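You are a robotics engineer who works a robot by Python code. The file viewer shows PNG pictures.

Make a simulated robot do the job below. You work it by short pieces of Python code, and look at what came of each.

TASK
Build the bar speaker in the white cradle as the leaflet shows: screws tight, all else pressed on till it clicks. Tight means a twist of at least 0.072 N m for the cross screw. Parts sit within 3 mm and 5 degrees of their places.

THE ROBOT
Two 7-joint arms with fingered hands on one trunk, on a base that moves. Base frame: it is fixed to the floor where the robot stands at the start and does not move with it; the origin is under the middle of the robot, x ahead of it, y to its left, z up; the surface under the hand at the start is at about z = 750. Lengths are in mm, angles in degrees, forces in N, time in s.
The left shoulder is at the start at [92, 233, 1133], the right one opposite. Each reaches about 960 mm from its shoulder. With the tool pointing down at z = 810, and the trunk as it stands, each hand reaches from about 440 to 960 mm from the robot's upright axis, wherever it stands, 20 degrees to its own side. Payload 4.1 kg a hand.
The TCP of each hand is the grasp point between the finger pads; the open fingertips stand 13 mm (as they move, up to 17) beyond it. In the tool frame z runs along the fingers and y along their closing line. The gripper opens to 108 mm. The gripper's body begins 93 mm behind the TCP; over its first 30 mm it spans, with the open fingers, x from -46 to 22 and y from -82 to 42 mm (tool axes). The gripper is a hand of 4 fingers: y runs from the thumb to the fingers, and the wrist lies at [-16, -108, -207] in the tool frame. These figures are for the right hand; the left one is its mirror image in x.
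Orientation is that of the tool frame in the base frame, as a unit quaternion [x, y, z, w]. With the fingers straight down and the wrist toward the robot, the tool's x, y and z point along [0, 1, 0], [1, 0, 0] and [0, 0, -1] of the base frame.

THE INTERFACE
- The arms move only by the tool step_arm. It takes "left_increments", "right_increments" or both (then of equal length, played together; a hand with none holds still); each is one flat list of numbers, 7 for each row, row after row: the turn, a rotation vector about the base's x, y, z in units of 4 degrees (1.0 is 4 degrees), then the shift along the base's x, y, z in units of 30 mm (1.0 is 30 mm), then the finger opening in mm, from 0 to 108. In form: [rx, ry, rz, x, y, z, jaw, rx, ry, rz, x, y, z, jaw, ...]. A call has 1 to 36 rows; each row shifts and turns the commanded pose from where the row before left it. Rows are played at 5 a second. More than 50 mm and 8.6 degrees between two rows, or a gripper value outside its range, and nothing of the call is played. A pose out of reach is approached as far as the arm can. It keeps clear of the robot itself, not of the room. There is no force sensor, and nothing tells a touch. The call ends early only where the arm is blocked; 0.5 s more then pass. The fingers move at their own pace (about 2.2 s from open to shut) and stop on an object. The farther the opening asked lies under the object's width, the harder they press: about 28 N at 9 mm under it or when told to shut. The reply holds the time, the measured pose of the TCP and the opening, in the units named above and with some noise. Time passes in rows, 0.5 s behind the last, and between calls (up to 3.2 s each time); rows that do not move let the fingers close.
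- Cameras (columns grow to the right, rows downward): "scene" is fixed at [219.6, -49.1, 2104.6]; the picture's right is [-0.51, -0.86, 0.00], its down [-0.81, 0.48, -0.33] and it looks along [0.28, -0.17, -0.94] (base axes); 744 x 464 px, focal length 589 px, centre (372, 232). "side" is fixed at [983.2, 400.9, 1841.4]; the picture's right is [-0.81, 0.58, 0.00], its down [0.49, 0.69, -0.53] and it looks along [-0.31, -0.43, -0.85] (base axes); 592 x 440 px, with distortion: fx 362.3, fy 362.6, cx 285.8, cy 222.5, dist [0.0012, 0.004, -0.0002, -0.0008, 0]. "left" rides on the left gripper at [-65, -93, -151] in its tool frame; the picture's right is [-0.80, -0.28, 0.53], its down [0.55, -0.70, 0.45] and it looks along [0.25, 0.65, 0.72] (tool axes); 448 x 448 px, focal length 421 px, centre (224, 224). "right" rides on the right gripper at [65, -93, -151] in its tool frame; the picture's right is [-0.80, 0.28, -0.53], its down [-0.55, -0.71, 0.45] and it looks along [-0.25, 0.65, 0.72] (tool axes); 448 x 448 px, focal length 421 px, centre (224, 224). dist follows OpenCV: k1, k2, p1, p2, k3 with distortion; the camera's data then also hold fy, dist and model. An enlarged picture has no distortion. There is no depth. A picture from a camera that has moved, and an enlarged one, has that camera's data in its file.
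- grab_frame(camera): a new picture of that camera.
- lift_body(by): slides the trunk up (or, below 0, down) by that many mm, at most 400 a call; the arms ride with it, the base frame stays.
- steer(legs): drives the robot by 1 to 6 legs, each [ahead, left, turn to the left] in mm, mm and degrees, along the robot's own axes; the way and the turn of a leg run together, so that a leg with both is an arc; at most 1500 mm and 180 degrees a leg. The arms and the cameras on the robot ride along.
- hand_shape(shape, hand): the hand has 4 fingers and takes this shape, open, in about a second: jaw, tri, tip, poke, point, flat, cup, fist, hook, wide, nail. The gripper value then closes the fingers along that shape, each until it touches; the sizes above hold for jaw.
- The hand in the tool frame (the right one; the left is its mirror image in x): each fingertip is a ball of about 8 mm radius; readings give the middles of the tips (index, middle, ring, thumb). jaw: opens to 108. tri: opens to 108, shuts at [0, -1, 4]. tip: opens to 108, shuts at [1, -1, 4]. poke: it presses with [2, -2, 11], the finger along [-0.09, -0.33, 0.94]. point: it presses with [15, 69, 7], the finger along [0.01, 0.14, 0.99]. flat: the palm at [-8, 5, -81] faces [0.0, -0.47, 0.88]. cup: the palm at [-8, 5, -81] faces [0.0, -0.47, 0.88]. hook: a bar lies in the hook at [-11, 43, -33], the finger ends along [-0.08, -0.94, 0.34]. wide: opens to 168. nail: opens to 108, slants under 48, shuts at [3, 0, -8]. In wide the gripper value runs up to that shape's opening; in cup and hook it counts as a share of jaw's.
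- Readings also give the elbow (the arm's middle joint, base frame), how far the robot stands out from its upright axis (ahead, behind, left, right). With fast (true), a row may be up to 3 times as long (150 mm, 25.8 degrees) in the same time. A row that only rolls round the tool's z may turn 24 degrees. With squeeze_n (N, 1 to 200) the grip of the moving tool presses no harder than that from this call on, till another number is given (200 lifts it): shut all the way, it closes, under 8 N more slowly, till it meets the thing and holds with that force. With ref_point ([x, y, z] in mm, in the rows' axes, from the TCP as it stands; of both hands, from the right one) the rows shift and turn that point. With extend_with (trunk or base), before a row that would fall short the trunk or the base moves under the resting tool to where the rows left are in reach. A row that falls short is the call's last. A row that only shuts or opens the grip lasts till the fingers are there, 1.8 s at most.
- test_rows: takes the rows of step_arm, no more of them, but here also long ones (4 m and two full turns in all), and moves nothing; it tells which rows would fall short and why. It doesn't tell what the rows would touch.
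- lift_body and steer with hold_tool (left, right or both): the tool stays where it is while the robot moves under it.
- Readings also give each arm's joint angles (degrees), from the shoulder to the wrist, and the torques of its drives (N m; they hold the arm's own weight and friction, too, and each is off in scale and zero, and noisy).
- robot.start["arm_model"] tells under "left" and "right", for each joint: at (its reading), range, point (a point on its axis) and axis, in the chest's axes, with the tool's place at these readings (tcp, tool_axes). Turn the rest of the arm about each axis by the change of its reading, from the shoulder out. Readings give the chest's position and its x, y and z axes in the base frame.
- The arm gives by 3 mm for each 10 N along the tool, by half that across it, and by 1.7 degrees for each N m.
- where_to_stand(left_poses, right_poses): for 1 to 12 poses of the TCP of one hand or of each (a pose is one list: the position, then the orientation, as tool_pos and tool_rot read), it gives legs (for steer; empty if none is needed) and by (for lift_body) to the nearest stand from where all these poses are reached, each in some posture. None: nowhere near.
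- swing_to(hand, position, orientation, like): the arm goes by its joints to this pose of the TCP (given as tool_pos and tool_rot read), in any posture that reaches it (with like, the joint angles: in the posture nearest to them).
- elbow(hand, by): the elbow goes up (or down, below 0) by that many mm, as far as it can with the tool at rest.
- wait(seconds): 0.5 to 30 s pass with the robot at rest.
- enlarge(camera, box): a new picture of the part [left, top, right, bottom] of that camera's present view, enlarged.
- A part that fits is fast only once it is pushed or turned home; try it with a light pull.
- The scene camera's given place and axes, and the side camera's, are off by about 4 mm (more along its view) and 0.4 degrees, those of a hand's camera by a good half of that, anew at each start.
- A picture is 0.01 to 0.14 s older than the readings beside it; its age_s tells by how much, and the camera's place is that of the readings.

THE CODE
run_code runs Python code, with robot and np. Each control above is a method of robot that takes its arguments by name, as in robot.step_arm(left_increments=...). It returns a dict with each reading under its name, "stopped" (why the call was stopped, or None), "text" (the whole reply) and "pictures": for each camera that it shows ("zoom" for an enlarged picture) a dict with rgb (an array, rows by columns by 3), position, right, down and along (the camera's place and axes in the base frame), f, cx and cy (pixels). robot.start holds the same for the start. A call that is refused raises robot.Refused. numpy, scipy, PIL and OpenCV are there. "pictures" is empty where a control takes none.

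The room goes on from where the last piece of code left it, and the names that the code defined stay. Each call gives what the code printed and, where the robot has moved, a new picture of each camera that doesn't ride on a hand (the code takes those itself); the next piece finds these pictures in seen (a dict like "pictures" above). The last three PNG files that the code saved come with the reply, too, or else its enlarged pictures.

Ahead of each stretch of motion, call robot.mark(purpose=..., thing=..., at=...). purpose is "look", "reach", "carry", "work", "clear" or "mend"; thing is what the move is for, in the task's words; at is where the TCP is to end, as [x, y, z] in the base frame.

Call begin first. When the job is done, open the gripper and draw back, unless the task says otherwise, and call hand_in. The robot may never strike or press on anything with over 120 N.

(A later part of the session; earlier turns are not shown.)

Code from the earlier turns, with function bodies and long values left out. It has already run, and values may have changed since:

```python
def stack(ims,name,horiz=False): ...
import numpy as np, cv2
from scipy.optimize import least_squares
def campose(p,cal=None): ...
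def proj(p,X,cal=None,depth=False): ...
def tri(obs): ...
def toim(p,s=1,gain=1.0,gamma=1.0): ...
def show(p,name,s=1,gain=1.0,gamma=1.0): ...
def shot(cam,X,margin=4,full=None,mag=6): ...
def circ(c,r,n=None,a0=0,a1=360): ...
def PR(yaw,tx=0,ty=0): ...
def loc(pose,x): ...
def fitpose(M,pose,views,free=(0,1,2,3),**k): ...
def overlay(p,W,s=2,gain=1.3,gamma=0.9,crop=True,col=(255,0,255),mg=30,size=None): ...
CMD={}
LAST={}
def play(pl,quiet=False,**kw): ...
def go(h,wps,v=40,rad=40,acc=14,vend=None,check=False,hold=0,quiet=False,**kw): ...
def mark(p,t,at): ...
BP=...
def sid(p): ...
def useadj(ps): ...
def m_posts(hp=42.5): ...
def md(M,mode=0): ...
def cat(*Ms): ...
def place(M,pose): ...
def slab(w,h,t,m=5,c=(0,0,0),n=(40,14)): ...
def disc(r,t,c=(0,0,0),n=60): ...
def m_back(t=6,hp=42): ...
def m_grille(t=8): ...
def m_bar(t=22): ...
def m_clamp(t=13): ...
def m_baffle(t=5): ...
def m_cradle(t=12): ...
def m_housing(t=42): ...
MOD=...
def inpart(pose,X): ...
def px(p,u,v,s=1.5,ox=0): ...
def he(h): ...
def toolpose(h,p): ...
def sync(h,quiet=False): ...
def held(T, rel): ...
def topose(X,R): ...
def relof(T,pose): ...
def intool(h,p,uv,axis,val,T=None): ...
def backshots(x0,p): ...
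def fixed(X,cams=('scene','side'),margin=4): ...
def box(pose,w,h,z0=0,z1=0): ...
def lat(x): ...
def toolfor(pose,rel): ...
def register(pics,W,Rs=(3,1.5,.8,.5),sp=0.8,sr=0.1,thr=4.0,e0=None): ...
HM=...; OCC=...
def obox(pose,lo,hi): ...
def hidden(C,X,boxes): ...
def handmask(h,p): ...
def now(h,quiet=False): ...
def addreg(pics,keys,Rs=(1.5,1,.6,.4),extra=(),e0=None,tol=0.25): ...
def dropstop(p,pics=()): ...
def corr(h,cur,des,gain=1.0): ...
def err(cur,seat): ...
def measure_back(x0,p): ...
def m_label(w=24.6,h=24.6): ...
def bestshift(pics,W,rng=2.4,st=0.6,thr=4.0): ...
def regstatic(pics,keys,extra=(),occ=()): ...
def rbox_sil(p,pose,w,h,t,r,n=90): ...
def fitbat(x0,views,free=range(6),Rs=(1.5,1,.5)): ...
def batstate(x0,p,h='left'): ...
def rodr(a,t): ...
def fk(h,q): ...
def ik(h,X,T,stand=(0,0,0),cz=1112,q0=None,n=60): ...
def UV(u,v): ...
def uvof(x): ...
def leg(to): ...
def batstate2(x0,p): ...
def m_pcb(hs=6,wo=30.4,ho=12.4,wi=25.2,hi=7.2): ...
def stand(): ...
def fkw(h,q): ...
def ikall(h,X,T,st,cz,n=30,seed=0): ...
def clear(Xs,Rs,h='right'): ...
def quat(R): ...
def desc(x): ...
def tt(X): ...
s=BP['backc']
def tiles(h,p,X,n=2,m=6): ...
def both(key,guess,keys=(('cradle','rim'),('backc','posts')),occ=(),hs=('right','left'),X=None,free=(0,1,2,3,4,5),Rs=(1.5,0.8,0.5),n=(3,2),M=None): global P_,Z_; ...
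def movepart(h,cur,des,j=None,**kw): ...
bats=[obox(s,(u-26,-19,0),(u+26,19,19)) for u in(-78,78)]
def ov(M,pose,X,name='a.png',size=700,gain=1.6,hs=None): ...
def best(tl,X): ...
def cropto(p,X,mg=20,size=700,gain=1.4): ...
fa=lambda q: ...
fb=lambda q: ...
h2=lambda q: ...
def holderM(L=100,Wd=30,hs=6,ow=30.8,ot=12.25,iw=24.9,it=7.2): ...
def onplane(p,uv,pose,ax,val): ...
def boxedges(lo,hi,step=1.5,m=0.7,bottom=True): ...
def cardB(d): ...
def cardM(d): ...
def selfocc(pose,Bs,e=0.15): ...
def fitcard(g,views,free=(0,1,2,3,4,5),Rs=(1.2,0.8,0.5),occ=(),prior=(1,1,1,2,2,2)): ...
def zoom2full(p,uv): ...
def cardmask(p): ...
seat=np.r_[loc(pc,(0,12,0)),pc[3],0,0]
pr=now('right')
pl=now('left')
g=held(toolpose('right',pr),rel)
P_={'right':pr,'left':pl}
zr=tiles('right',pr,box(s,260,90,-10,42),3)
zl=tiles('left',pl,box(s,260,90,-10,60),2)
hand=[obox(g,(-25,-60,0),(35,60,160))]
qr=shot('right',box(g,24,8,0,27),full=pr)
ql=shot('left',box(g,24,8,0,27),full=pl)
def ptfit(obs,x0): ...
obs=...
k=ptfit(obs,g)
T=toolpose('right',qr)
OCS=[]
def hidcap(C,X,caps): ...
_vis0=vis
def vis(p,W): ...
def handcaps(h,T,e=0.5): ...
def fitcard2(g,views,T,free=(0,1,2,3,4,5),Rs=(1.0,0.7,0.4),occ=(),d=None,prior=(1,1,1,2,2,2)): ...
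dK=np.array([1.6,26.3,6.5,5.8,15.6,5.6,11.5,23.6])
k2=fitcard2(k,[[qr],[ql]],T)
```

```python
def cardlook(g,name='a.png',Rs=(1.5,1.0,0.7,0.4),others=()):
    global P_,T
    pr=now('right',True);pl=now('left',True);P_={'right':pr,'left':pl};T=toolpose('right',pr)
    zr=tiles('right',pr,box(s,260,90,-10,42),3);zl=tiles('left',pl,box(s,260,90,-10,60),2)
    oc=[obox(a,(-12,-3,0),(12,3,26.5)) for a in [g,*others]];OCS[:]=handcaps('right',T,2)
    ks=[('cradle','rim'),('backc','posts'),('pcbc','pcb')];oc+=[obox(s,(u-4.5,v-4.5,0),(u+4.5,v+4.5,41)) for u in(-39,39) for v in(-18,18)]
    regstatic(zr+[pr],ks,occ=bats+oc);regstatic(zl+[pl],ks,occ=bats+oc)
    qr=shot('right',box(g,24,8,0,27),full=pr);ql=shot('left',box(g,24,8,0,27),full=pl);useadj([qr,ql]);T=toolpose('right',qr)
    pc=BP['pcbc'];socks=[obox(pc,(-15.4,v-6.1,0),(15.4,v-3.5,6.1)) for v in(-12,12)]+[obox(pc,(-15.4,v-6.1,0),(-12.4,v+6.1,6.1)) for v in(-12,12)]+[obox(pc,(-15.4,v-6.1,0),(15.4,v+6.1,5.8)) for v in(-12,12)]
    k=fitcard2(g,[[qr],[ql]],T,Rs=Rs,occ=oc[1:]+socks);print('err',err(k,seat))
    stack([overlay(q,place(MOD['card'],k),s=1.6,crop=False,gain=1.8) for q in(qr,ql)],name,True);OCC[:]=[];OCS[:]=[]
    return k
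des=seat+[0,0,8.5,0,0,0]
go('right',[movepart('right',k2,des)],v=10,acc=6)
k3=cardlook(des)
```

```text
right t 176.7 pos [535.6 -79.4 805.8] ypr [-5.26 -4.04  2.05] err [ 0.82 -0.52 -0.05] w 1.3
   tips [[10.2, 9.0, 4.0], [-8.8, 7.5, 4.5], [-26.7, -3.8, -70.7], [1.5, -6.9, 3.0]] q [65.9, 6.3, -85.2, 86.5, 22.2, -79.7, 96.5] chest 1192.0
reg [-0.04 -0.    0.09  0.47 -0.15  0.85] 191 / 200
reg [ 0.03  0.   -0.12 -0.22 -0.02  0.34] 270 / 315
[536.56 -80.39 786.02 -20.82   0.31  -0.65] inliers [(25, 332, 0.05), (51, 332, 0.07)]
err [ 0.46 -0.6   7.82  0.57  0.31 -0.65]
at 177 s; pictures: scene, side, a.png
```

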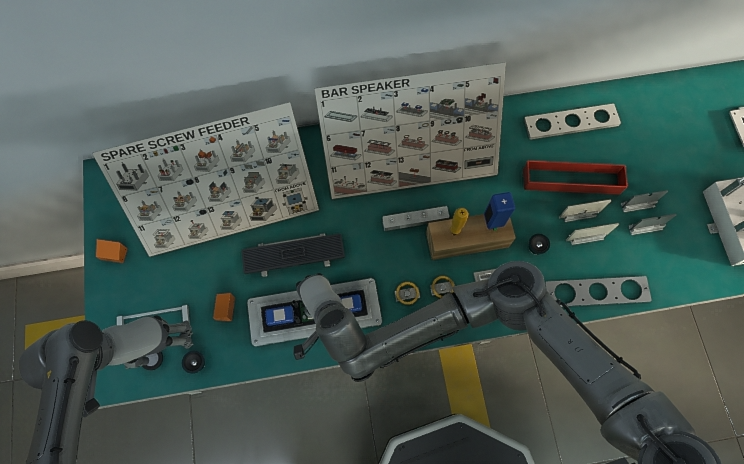

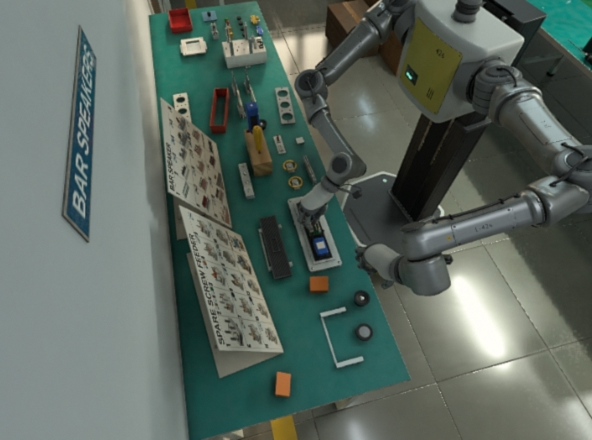

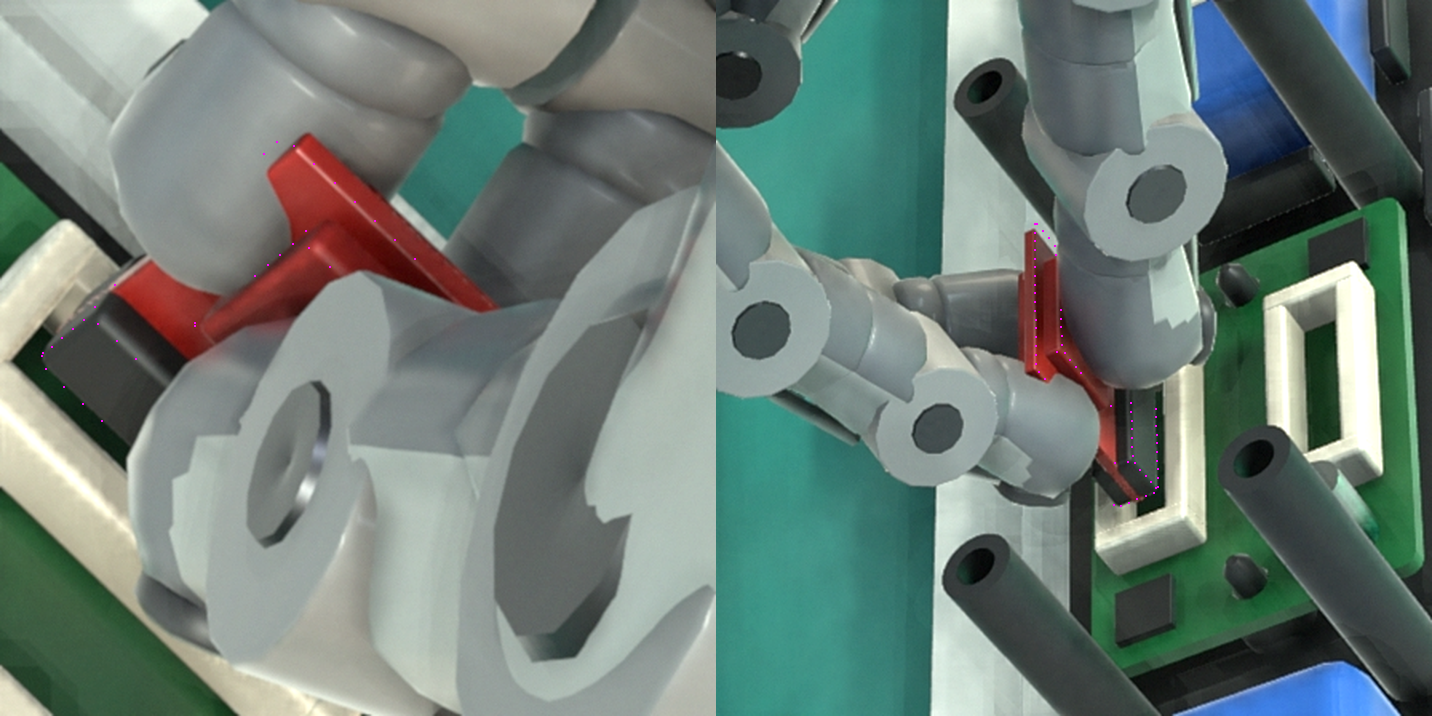

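```python
cur=k3.copy();cur[4:6]*=0.5
a_=movepart('right',cur,seat+[0,0,7.3,0,0,0]);b_=movepart('right',cur,seat+[0,0,2.5,0,0,0])
mark('work','red card 1',b_[0])
play({'right':[a_,a_]+[(a_[0]+(b_[0]-a_[0])*t,b_[1],0) for t in(0.33,0.67,1)]})
k4=cardlook(seat+[0,0,2.8,0,0,0],Rs=(2.5,1.5,1,0.7,0.4))
```

```text
right t 178.2 pos [536.1 -80.5 800.4] ypr [-6.18 -4.08  2.66] err [ 0.57 -1.72 -0.14] w 1.7
   tips [[10.2, 9.0, 4.0], [-9.5, 7.7, 3.1], [-26.7, -3.8, -70.7], [1.5, -6.9, 3.0]] q [65.8, 6.2, -86.0, 85.9, 21.9, -79.2, 98.0] chest 1192.4
reg [-0.   -0.04  0.01 -1.43 -0.03  0.56] 183 / 189
reg [ 0.04  0.01 -0.12 -0.2  -0.04  0.48] 265 / 301
[537.17 -80.87 780.51 -21.18  -0.6   -2.05] inliers [(10, 332, 0.13), (24, 332, 0.1)]
err [ 0.68  0.15  2.31  0.21 -0.6  -2.05]
at 178 s; pictures: scene, side, a.png
```

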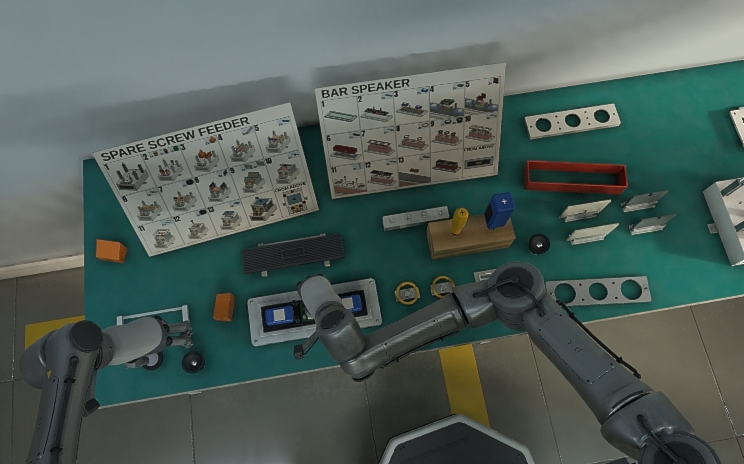

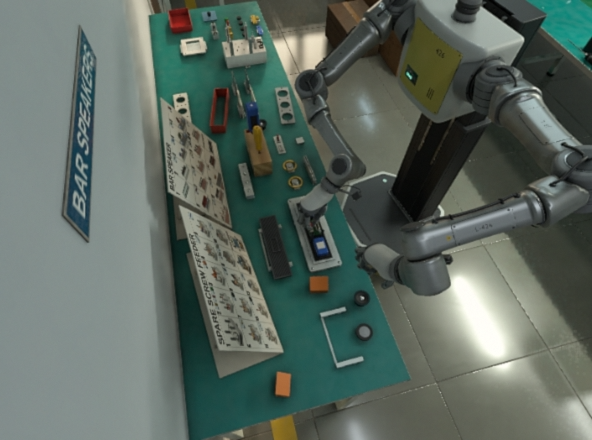

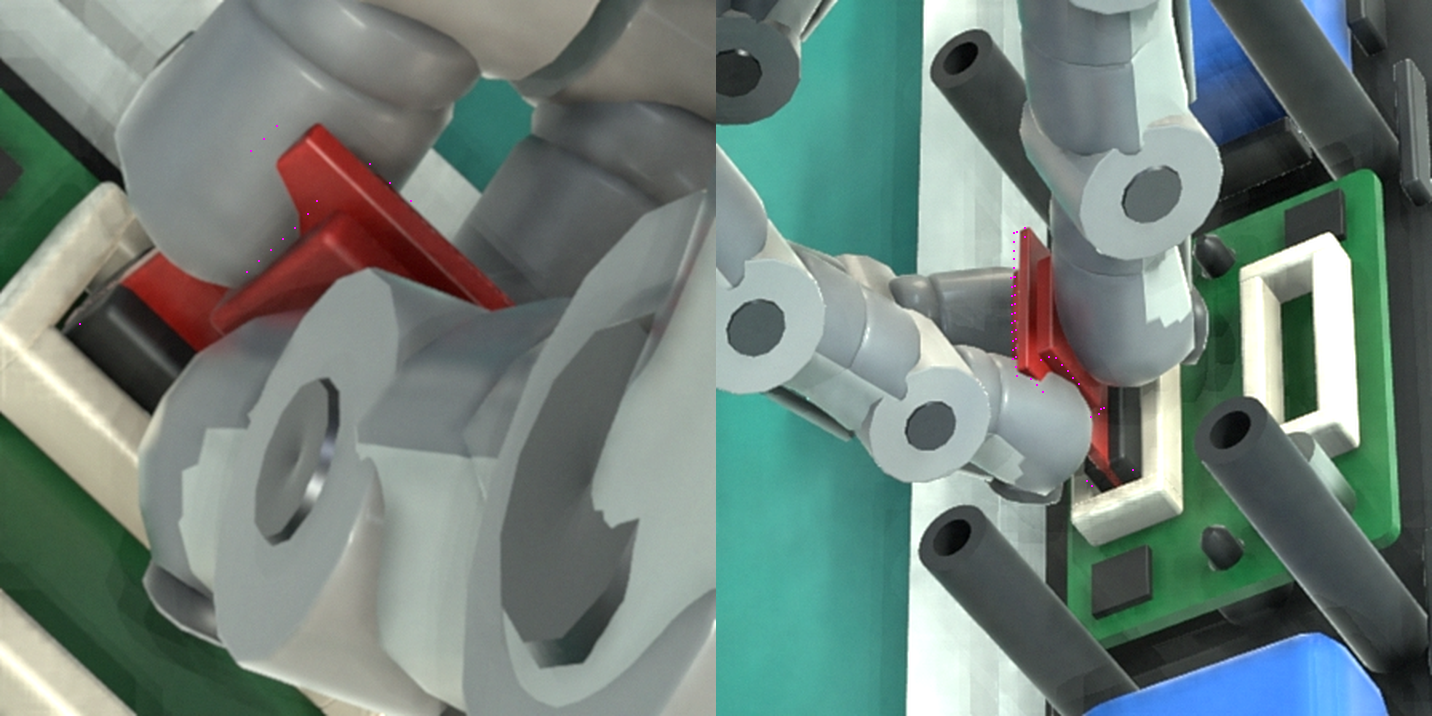

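```python
X,R,_=CMD['right'];Xpre=X.copy()
go('right',[(X+PR(s[3])@[-0.8,-0.5,-9.5],R,0)],v=3,acc=4,hold=1)
k5=cardlook(seat+[0,0,0.5,0,0,0],Rs=(1.2,0.8,0.5))
print([inpart(seat,t) for t in (np.array(LAST['right_fingertips'])@T[1].T+T[0])[[0,1,3]]])
```

```text
right t 179.7 pos [534.8 -78.8 796.1] ypr [-6.18 -4.32  2.59] err [-0.55 -0.95  5.06] w 3.0
   tips [[10.1, 8.1, 3.7], [-10.0, 7.0, 3.0], [-26.7, -3.8, -70.7], [0.5, -7.1, 2.1]] q [65.5, 5.7, -86.2, 84.9, 21.4, -78.6, 98.0] chest 1192.0
reg [-0.03  0.01  0.08 -0.12 -0.25 -1.67] 168 / 173
reg [ 0.15  0.03  0.01 -0.33 -0.2  -2.02] 262 / 281
[538.78 -80.93 778.73 -21.77   4.19  -0.94] inliers [(19, 332, 0.1), (39, 332, 0.06)]
err [ 0.15  1.67  0.53 -0.38  4.19 -0.94]
[array([-12.8 ,   3.39,  17.37]), array([ 6.89,  7.61, 17.07]), array([ 0.51, -8.8 , 17.34])]
at 180 s; pictures: scene, side, a.png
```

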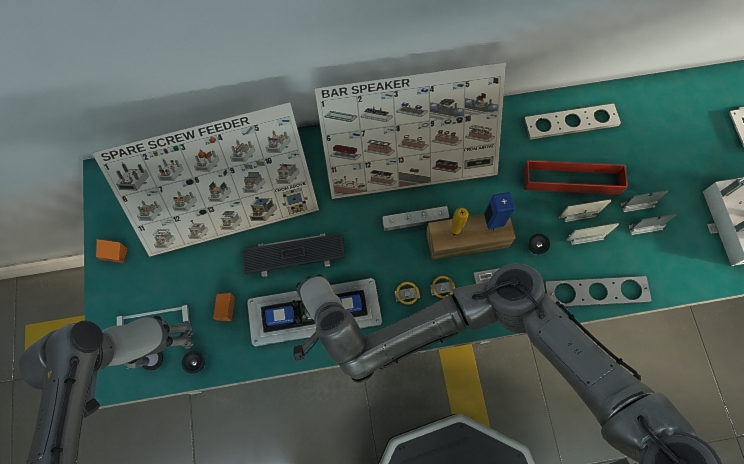

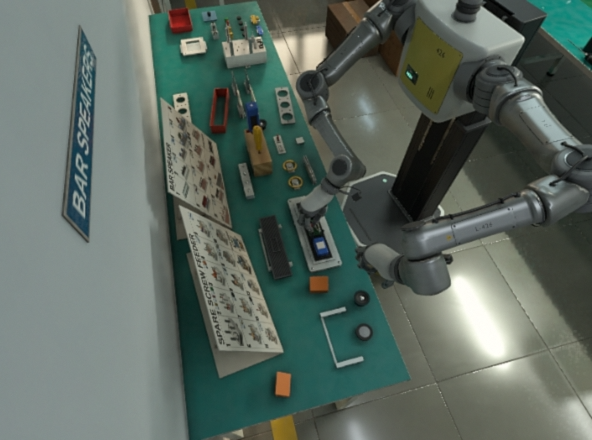

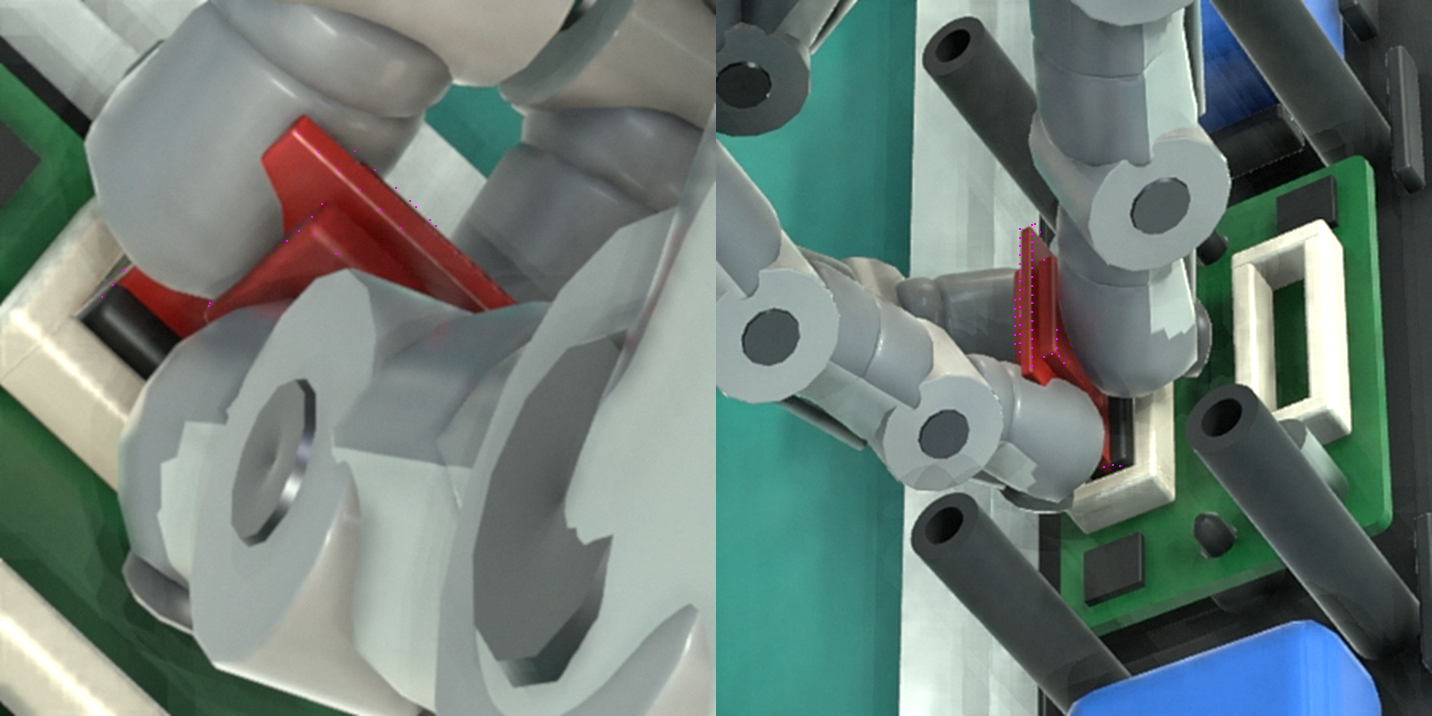

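```python
X,R,_=CMD['right']
def cardtop(name=None):
    """top edge's left corner and plug, seen against the PCB"""
    return None
r_=go('right',[(X+[0,0,-3],R,0)],v=2,acc=4,hold=1)
zdown=LAST['right_tool_pos'][2];qa=shot('left',box(seat,24,8,0,27));
go('right',[(np.r_[Xpre[:2],zdown+4.0],R,0)],v=4,acc=4,hold=1)
k6=cardlook(seat+[0,0,1.5,0,0,0],Rs=(1.5,0.8,0.5))
qb=shot('left',box(seat,24,8,0,27));stack([toim(qa,1.6,1.6),toim(qb,1.6,1.6)],'b.png',True)
```

```text
right t 180.8 pos [537.8 -80.  793.9] ypr [-6.35 -4.32  2.59] err [ 2.45 -2.15  5.86] w 2.6
   tips [[9.7, 8.8, 4.8], [-10.4, 9.1, 3.6], [-26.7, -3.8, -70.7], [2.3, -6.5, 1.8]] q [65.4, 5.7, -86.2, 84.4, 21.3, -78.3, 97.9] chest 1192.0
right t 182.3 pos [537.  -79.7 797.6] ypr [-6.18 -4.25  2.5 ] err [ 1.47 -0.92 -0.3 ] w 0.6
   tips [[9.7, 8.8, 4.8], [-9.6, 7.3, 4.3], [-26.7, -3.8, -70.7], [0.2, -7.4, 3.1]] q [65.4, 5.9, -85.8, 85.3, 21.6, -79.0, 97.7] chest 1193.2
reg [ 0.09 -0.01  0.03 -1.03 -1.84 -0.03] 118 / 132
reg [ 0.15 -0.02 -0.02  0.61  0.31 -1.12] 197 / 238
[536.86 -81.72 777.19 -20.36  -4.27   0.67] inliers [(7, 332, 0.0), (21, 332, 0.07)]
err [ 1.59  0.16 -1.01  1.03 -4.27  0.67]
at 182 s; pictures: scene, side, a.png, b.png
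```

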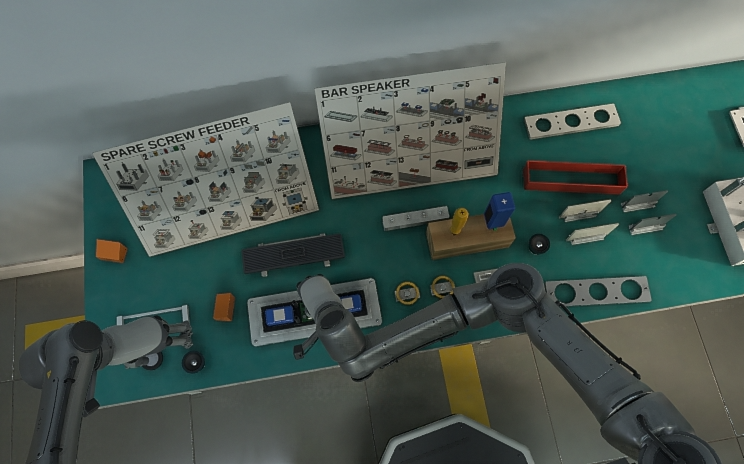

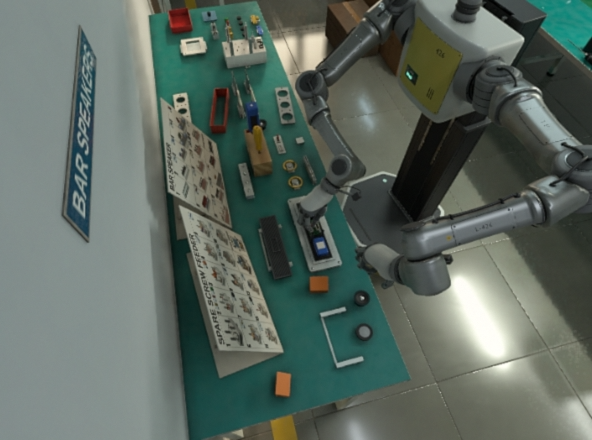

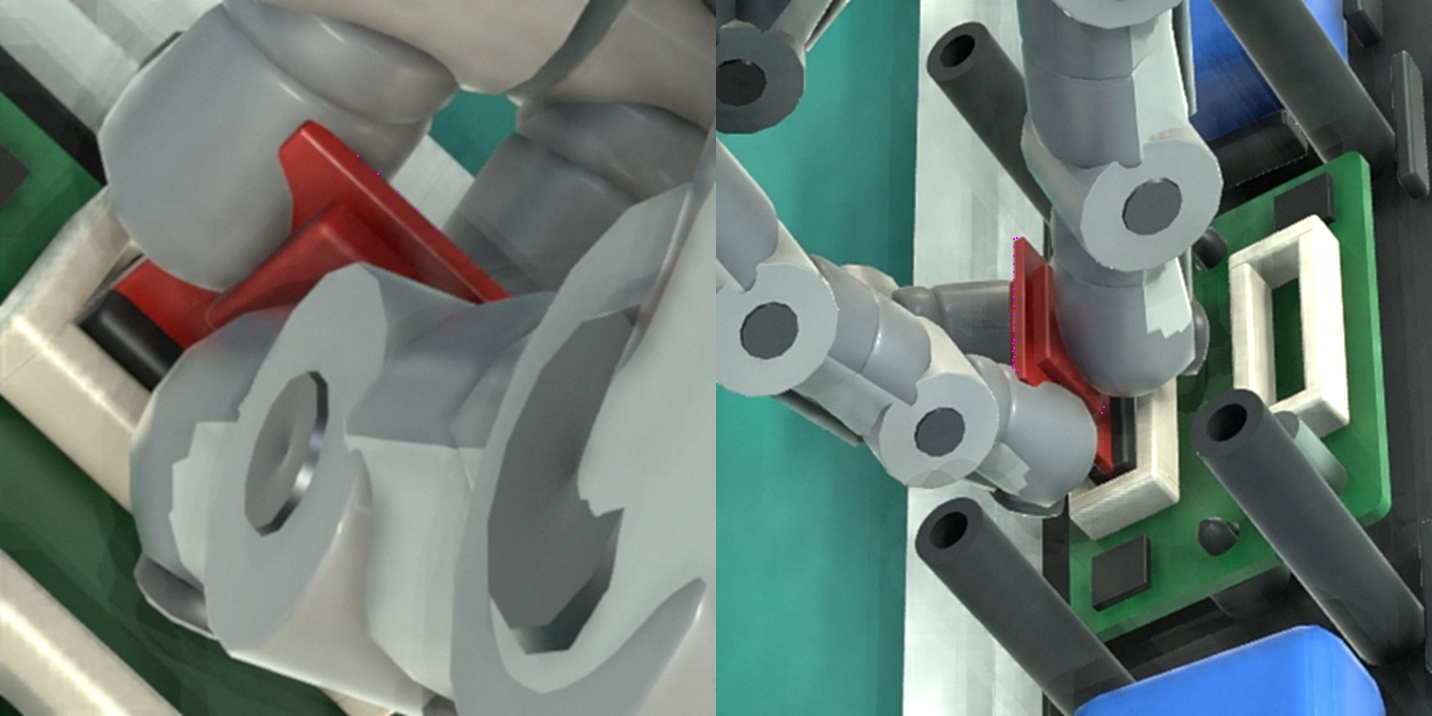

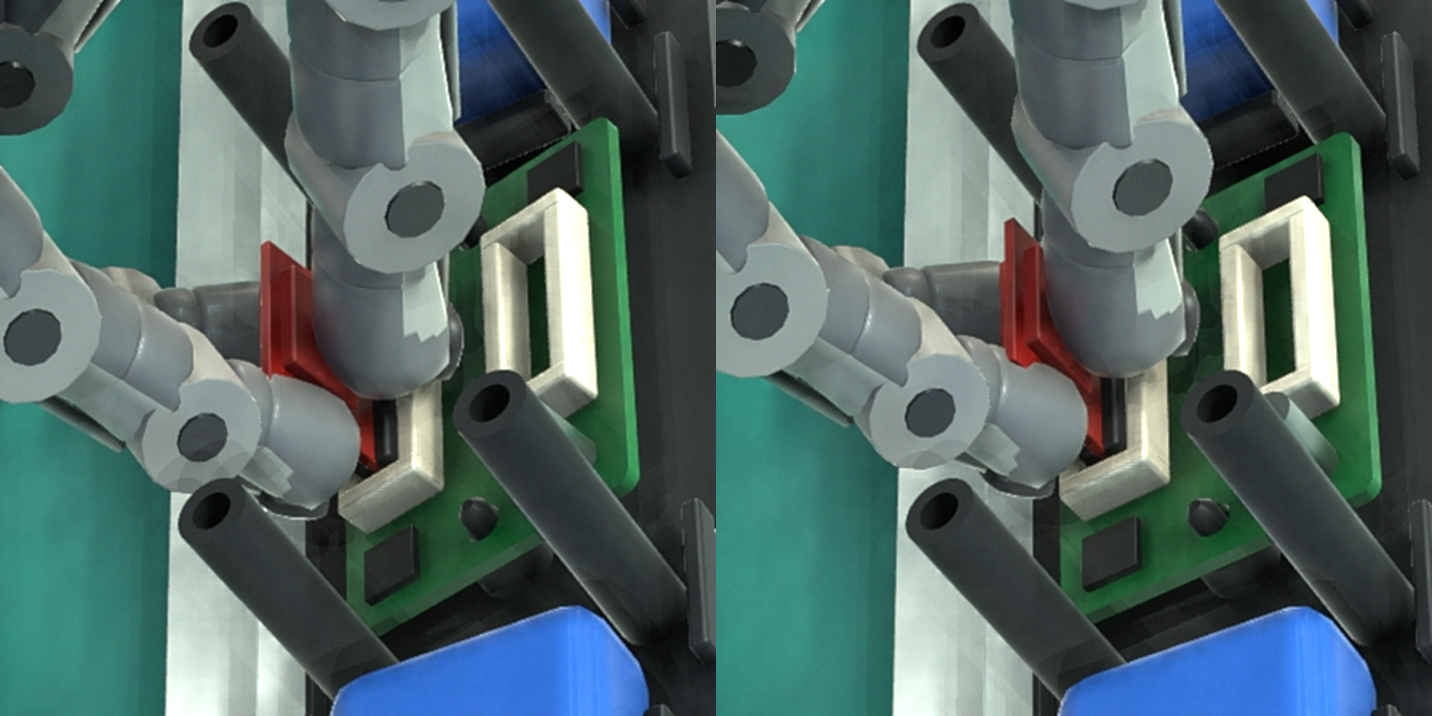

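```python
posts=[obox(s,(u-4.5,v-4.5,0),(u+4.5,v+4.5,41)) for u in(-39,39) for v in(-18,18)]
def pcblook(g,name='a.png',cards=(),Rs=(3,2,1,0.6)):
    global P_,T,Z_
    pr=now('right',True);pl=now('left',True);P_={'right':pr,'left':pl};T=toolpose('right',pr)
    zr=tiles('right',pr,box(s,260,90,-10,42),3);zl=tiles('left',pl,box(s,260,90,-10,60),2);Z_={'right':zr,'left':zl}
    oc=[obox(a,(-12,-3,0),(12,3,26.5)) for a in cards];OCS[:]=handcaps('right',T,2)
    ks=[('cradle','rim'),('backc','posts')];oc+=posts
    regstatic(zr+[pr],ks,occ=bats+oc+[obox(g,(-31,-23,-3),(31,23,8))]);regstatic(zl+[pl],ks,occ=bats+oc+[obox(g,(-31,-23,-3),(31,23,8))])
    X=box(g,64,48,-2,8);qr=shot('right',X,full=pr);ql=shot('left',X,full=pl);useadj([qr,ql]);Z_['q']=(qr,ql)
    OCC[:]=oc+bats
    x=fitpose(MOD['pcb'],g,[[qr],[ql]],free=range(6),Rs=Rs);print('pcb err',err(x,BP['pcbc']))
    stack([overlay(q,cat(place(MOD['pcb'],x),place(MOD['posts'],s)),s=1.6,crop=False,gain=1.8) for q in(qr,ql)],name,True);OCC[:]=[];OCS[:]=[]
    return x
xp=pcblook(BP['pcbc']+[0,0,0.5,0,-4,0],cards=[seat])
```

```text
reg [ 0.09 -0.01  0.04 -1.04 -1.87 -0.02] 99 / 104
reg [ 0.15 -0.02 -0.02  0.62  0.29 -1.12] 182 / 208
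[526.05 -76.03 778.78 -20.54  -3.63   0.78] inliers [(76, 256, 0.04), (70, 256, 0.07)]
pcb err [ 0.23  0.02  0.58  0.85 -3.63  0.78]
at 182 s; pictures: a.png
```

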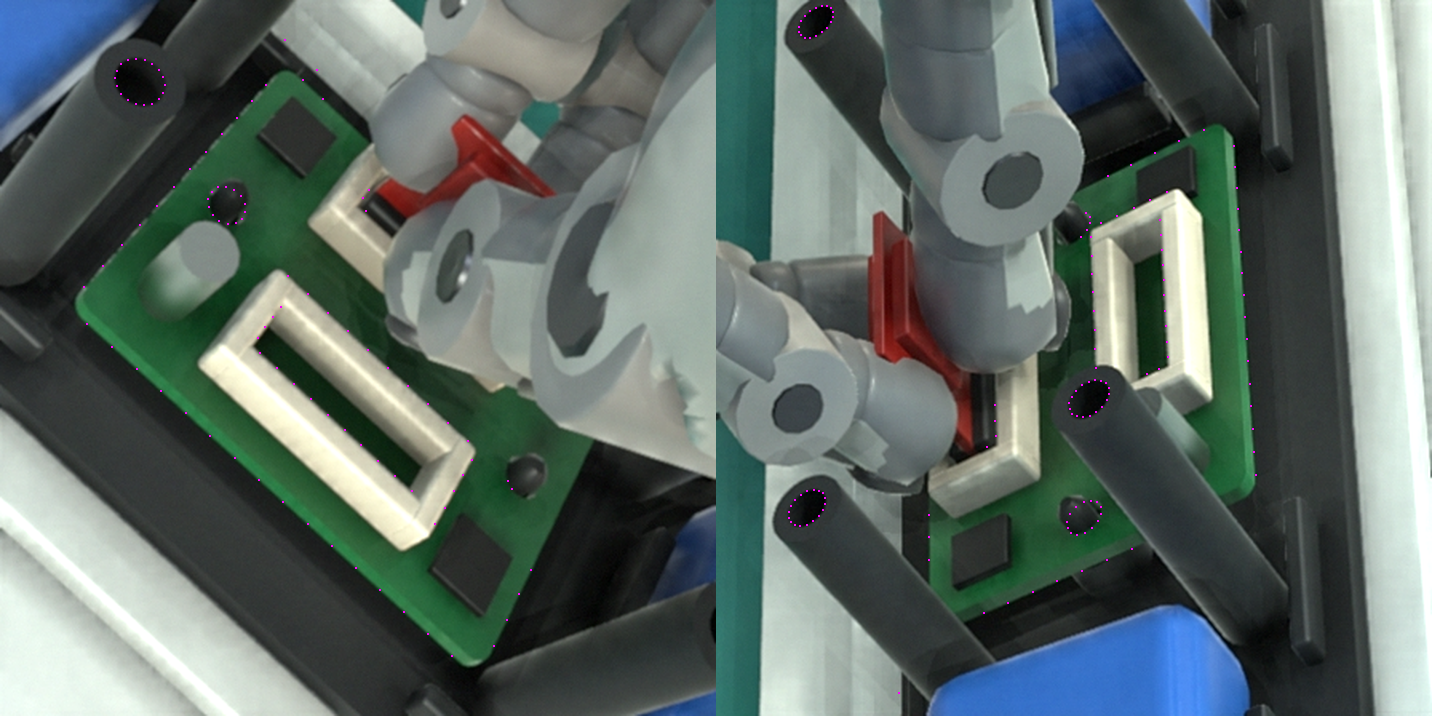

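```python
X,R,_=CMD['right']
mark('work','green PCB',X+[0,0,3])
go('right',[(X+PR(s[3])@[0,-1.0,3.0],R,0)],v=2,acc=4,hold=1)
xp2=pcblook(xp+[0,0,1.5,0,2,0],cards=[seat])
```

```text
right t 183.4 pos [535.8 -79.4 799.5] ypr [-6.34 -4.16  2.58] err [ 1.2  -0.98 -1.4 ] w 1.4
   tips [[9.7, 8.8, 4.8], [-9.6, 7.3, 4.3], [-26.7, -3.8, -70.7], [0.2, -7.4, 3.1]] q [65.5, 6.0, -85.6, 85.8, 21.6, -79.5, 97.7] chest 1193.2
reg [ 0.06 -0.01  0.05  0.08  0.14 -1.39] 98 / 106
reg [ 0.16 -0.01 -0.02  0.65  0.24 -1.08] 186 / 211
[525.64 -75.83 780.77 -21.45  -0.57   0.66] inliers [(81, 256, 0.04), (78, 256, 0.05)]
pcb err [ 0.19 -0.43  2.57 -0.06 -0.57  0.66]
at 183 s; pictures: scene, side, a.png
```

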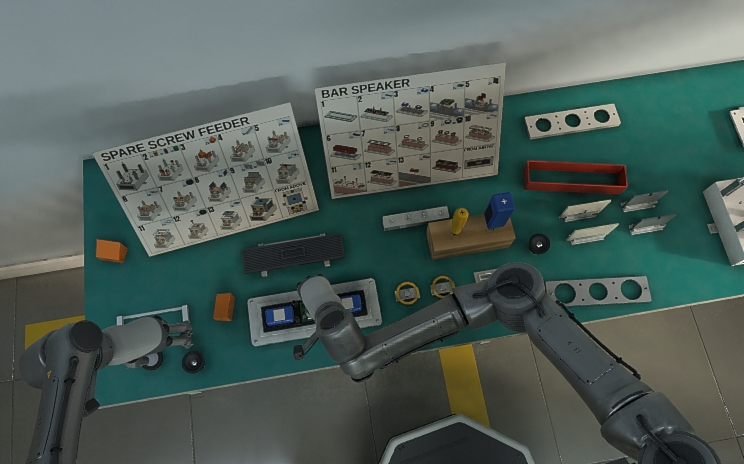

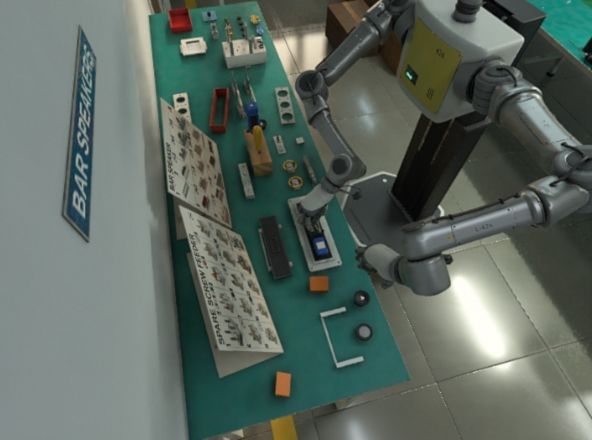

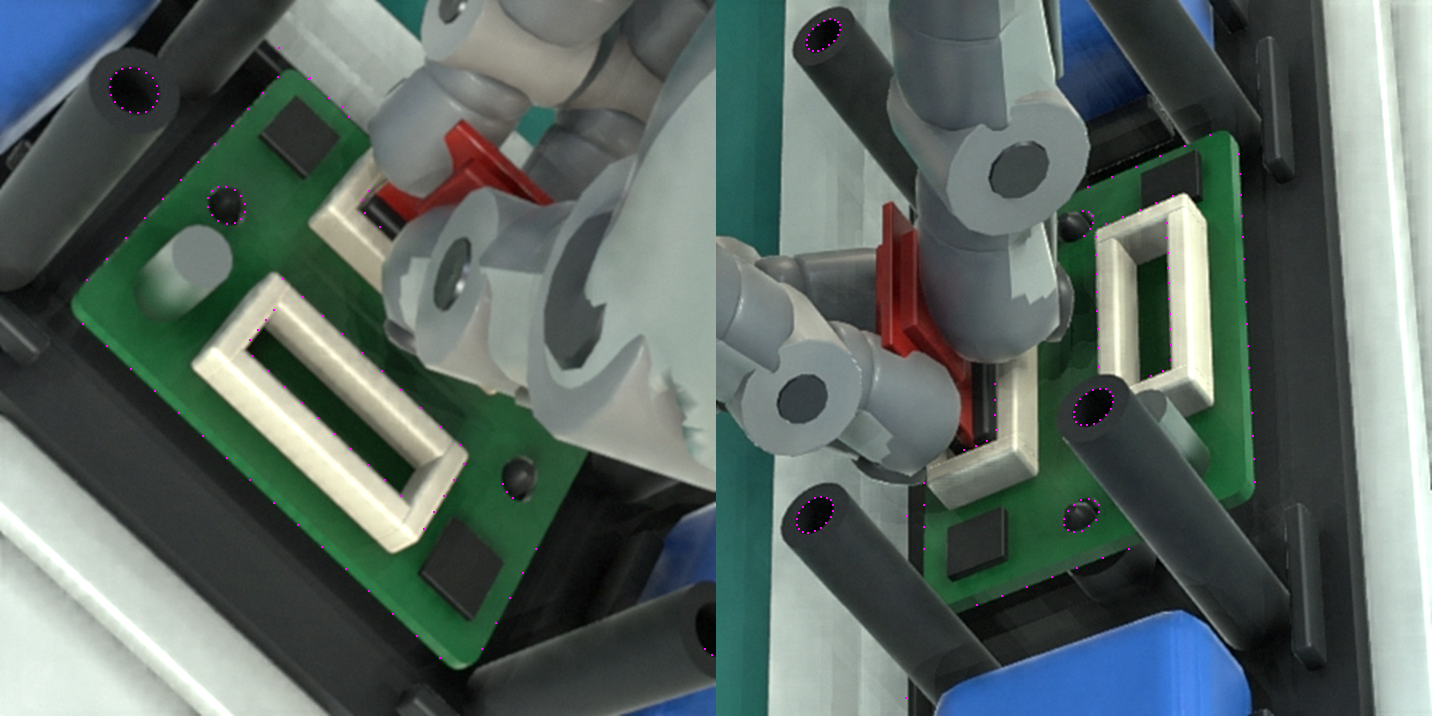

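```python
ql=shot('left',loc(s,[(-30,0,0),(-24,0,14)]),full=P_['left']);useadj([ql])
qr=shot('right',loc(s,[(-30,-22,5),(-20,-10,14)]),full=P_['right']);useadj([qr])
def profile(p,A,Bq,d,rng,n=20):
    ts=np.arange(rng[0],rng[1],0.1);P=A[None]+np.linspace(0,1,n)[:,None]*(Bq-A)[None]
    Q=proj(p,P[None]+ts[:,None,None]*np.asarray(d)[None,None])-0.5
    v=cv2.remap(p['rgb'].astype(np.float32),Q[...,0].astype(np.float32),Q[...,1].astype(np.float32),cv2.INTER_LINEAR).mean(1)
    g=np.linalg.norm(np.gradient(v,axis=0),axis=1);pk=[(round(ts[i],1),round(float(g[i]),1)) for i in range(1,len(g)-1) if g[i]>g[i-1] and g[i]>=g[i+1] and g[i]>0.5];return pk
print('left edge',profile(ql,loc(xp2,(-30,5,0)),loc(xp2,(-30,15,0)),(0,0,1),(-5,2)))
print('near edge',profile(qr,loc(xp2,(-25,-22,0)),loc(xp2,(-10,-22,0)),(0,0,1),(-5,2)))
Mp=cat(circ((-24,0,5),4.5,40),circ((-24,0,0),4.5,40),circ((-24,0,12.5),0.7))
stack([overlay(ql,place(Mp,s),s=4,mg=70,gain=3),overlay(qr,place(MOD['pcb'],xp2),s=1.6,crop=False,gain=2.5)],'a.png',True)
```

```text
left edge [(np.float64(-4.4), 2.3), (np.float64(-2.6), 0.8), (np.float64(-2.0), 9.6), (np.float64(-1.4), 0.7), (np.float64(-0.0), 1.3), (np.float64(1.6), 0.8)]
near edge [(np.float64(-4.3), 3.6), (np.float64(-2.0), 23.4), (np.float64(-0.3), 0.5), (np.float64(0.2), 10.0)]
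at 183 s; pictures: a.png
```

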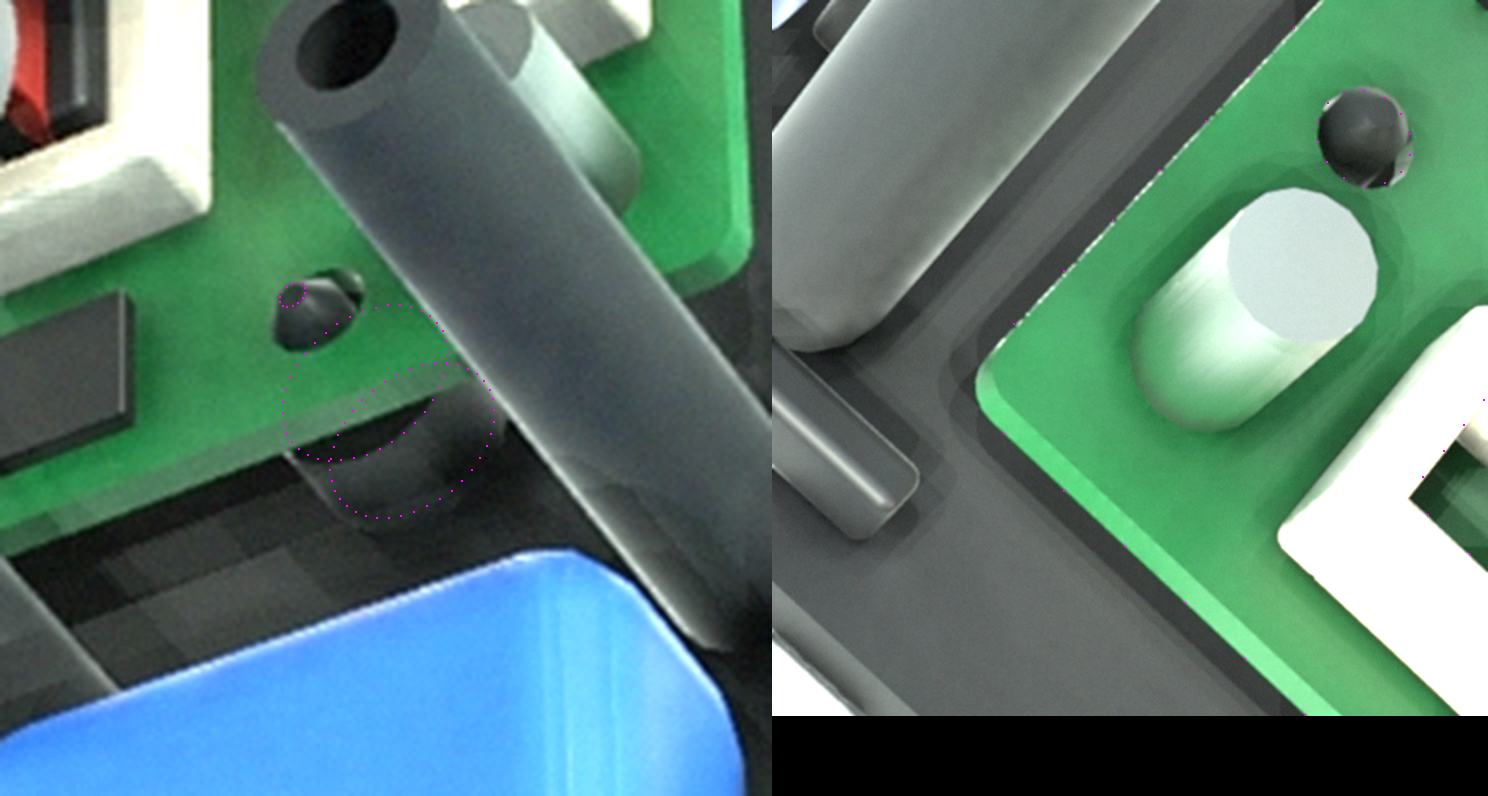

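```python
home=np.r_[s[:2],s[2]+7.0,s[3],0,0]
des=home+[0,0,10,0,0,0]
a_=movepart('right',xp2,des)
mark('mend','green PCB',a_[0])
go('right',[a_],v=4,acc=4)
xp3=pcblook(des,cards=[np.r_[loc(des,(0,12,0)),des[3:]]]);print(err(xp3,home))
```

```text
right t 184.3 pos [535.5 -78.7 808.1] ypr [-6.16 -4.36  1.94] err [ 0.53 -0.6   0.42] w 1.9
   tips [[9.1, 8.4, 4.0], [-9.6, 7.3, 4.3], [-26.7, -3.8, -70.7], [0.2, -7.4, 3.1]] q [66.1, 5.9, -85.2, 86.2, 22.1, -80.7, 97.2] chest 1193.1
reg [ 0.01  0.02  0.05 -0.93 -0.37 -0.79] 103 / 106
reg [ 0.15 -0.01 -0.03  0.67  0.29 -1.14] 209 / 232
[525.65 -75.73 787.87 -20.98  -1.18   1.  ] inliers [(84, 256, 0.05), (86, 256, 0.05)]
pcb err [ 0.09 -0.46  9.67  0.41 -1.18  1.  ]
[ 0.09 -0.46 10.41  0.41 -1.18  1.  ]
at 184 s; pictures: scene, side, a.png
```

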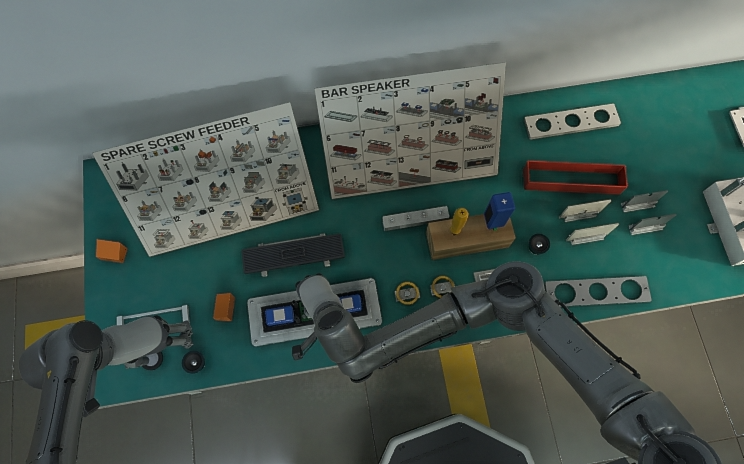

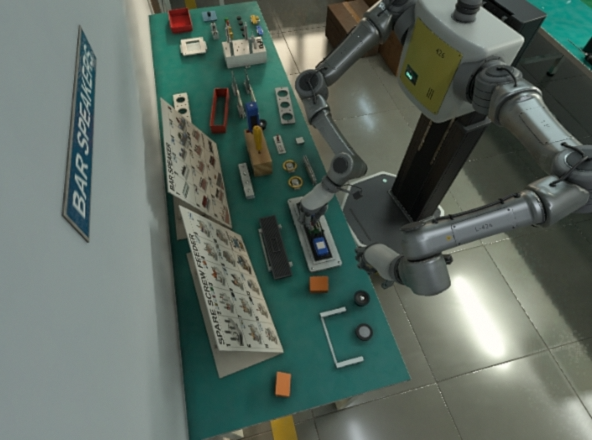

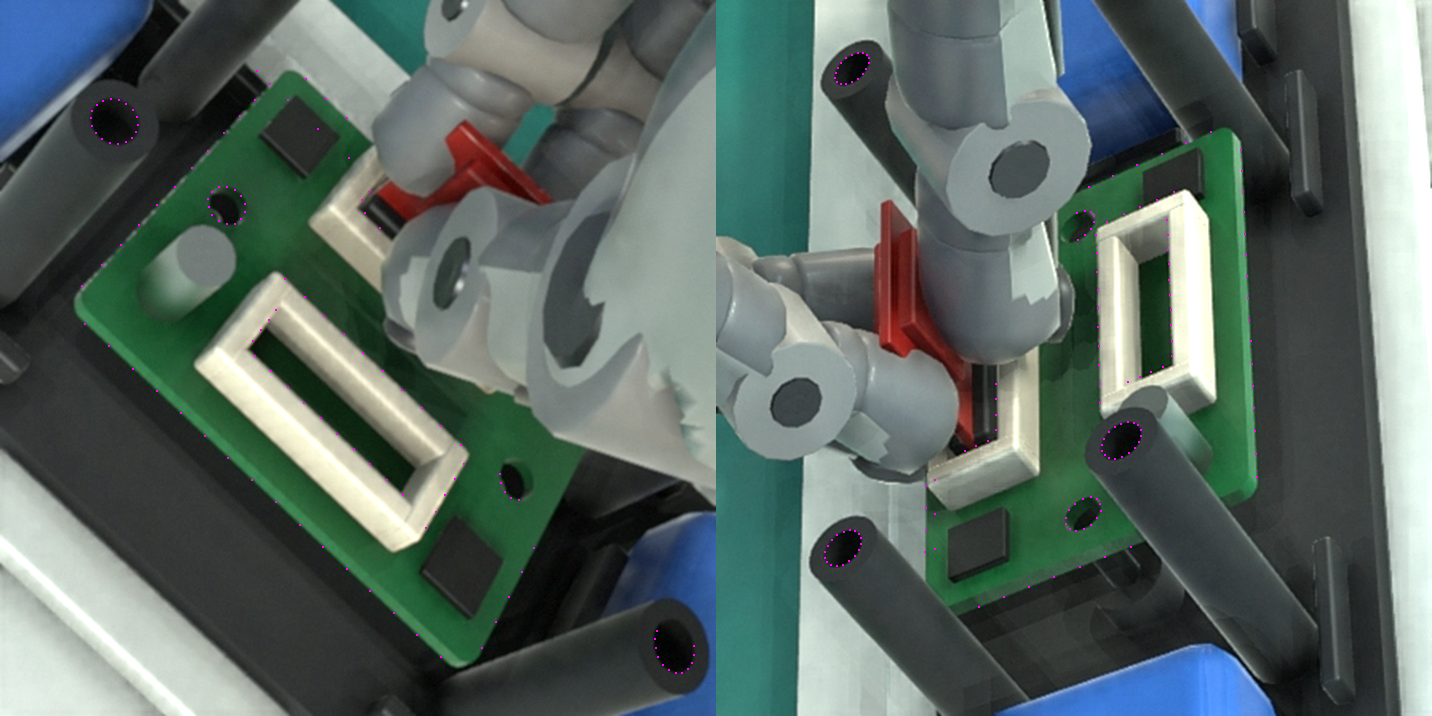

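```python
a_=movepart('right',xp3,home+[0,0,8.5,0,0,0]);b_=movepart('right',xp3,home+[0,0,0.0,0,0,0])
mark('work','green PCB',b_[0])
go('right',[a_,b_],v=3,rad=0,acc=4)
tq_a=np.array(LAST['right_joint torques'])
xp4=pcblook(home+[0,0,1.5,0,0,0],cards=[seat]);print(err(xp4,home),tq_a)
```

```text
right t 186.0 pos [536.9 -77.3 798.2] ypr [-5.95 -5.57  0.53] err [1.74 0.48 0.76] w 1.8
   tips [[9.1, 8.4, 4.0], [-9.6, 7.3, 4.3], [-26.7, -3.8, -70.7], [0.2, -7.4, 3.1]] q [66.3, 5.0, -87.2, 84.5, 21.1, -80.3, 98.0] chest 1192.7
reg [-0.01 -0.02  0.12 -1.15 -0.27  0.5 ] 90 / 93
reg [ 0.15 -0.02 -0.02  0.56  0.24 -1.09] 189 / 212
[526.6  -75.49 778.1  -21.09  -0.48  -0.17] inliers [(78, 256, 0.05), (71, 256, 0.05)]
pcb err [-0.47  0.34 -0.1   0.3  -0.48 -0.17]
[-0.47  0.34  0.63  0.3  -0.48 -0.17] [27.    1.29 10.95  3.63 -0.99 -0.31  0.07]
at 186 s; pictures: scene, side, a.png
```

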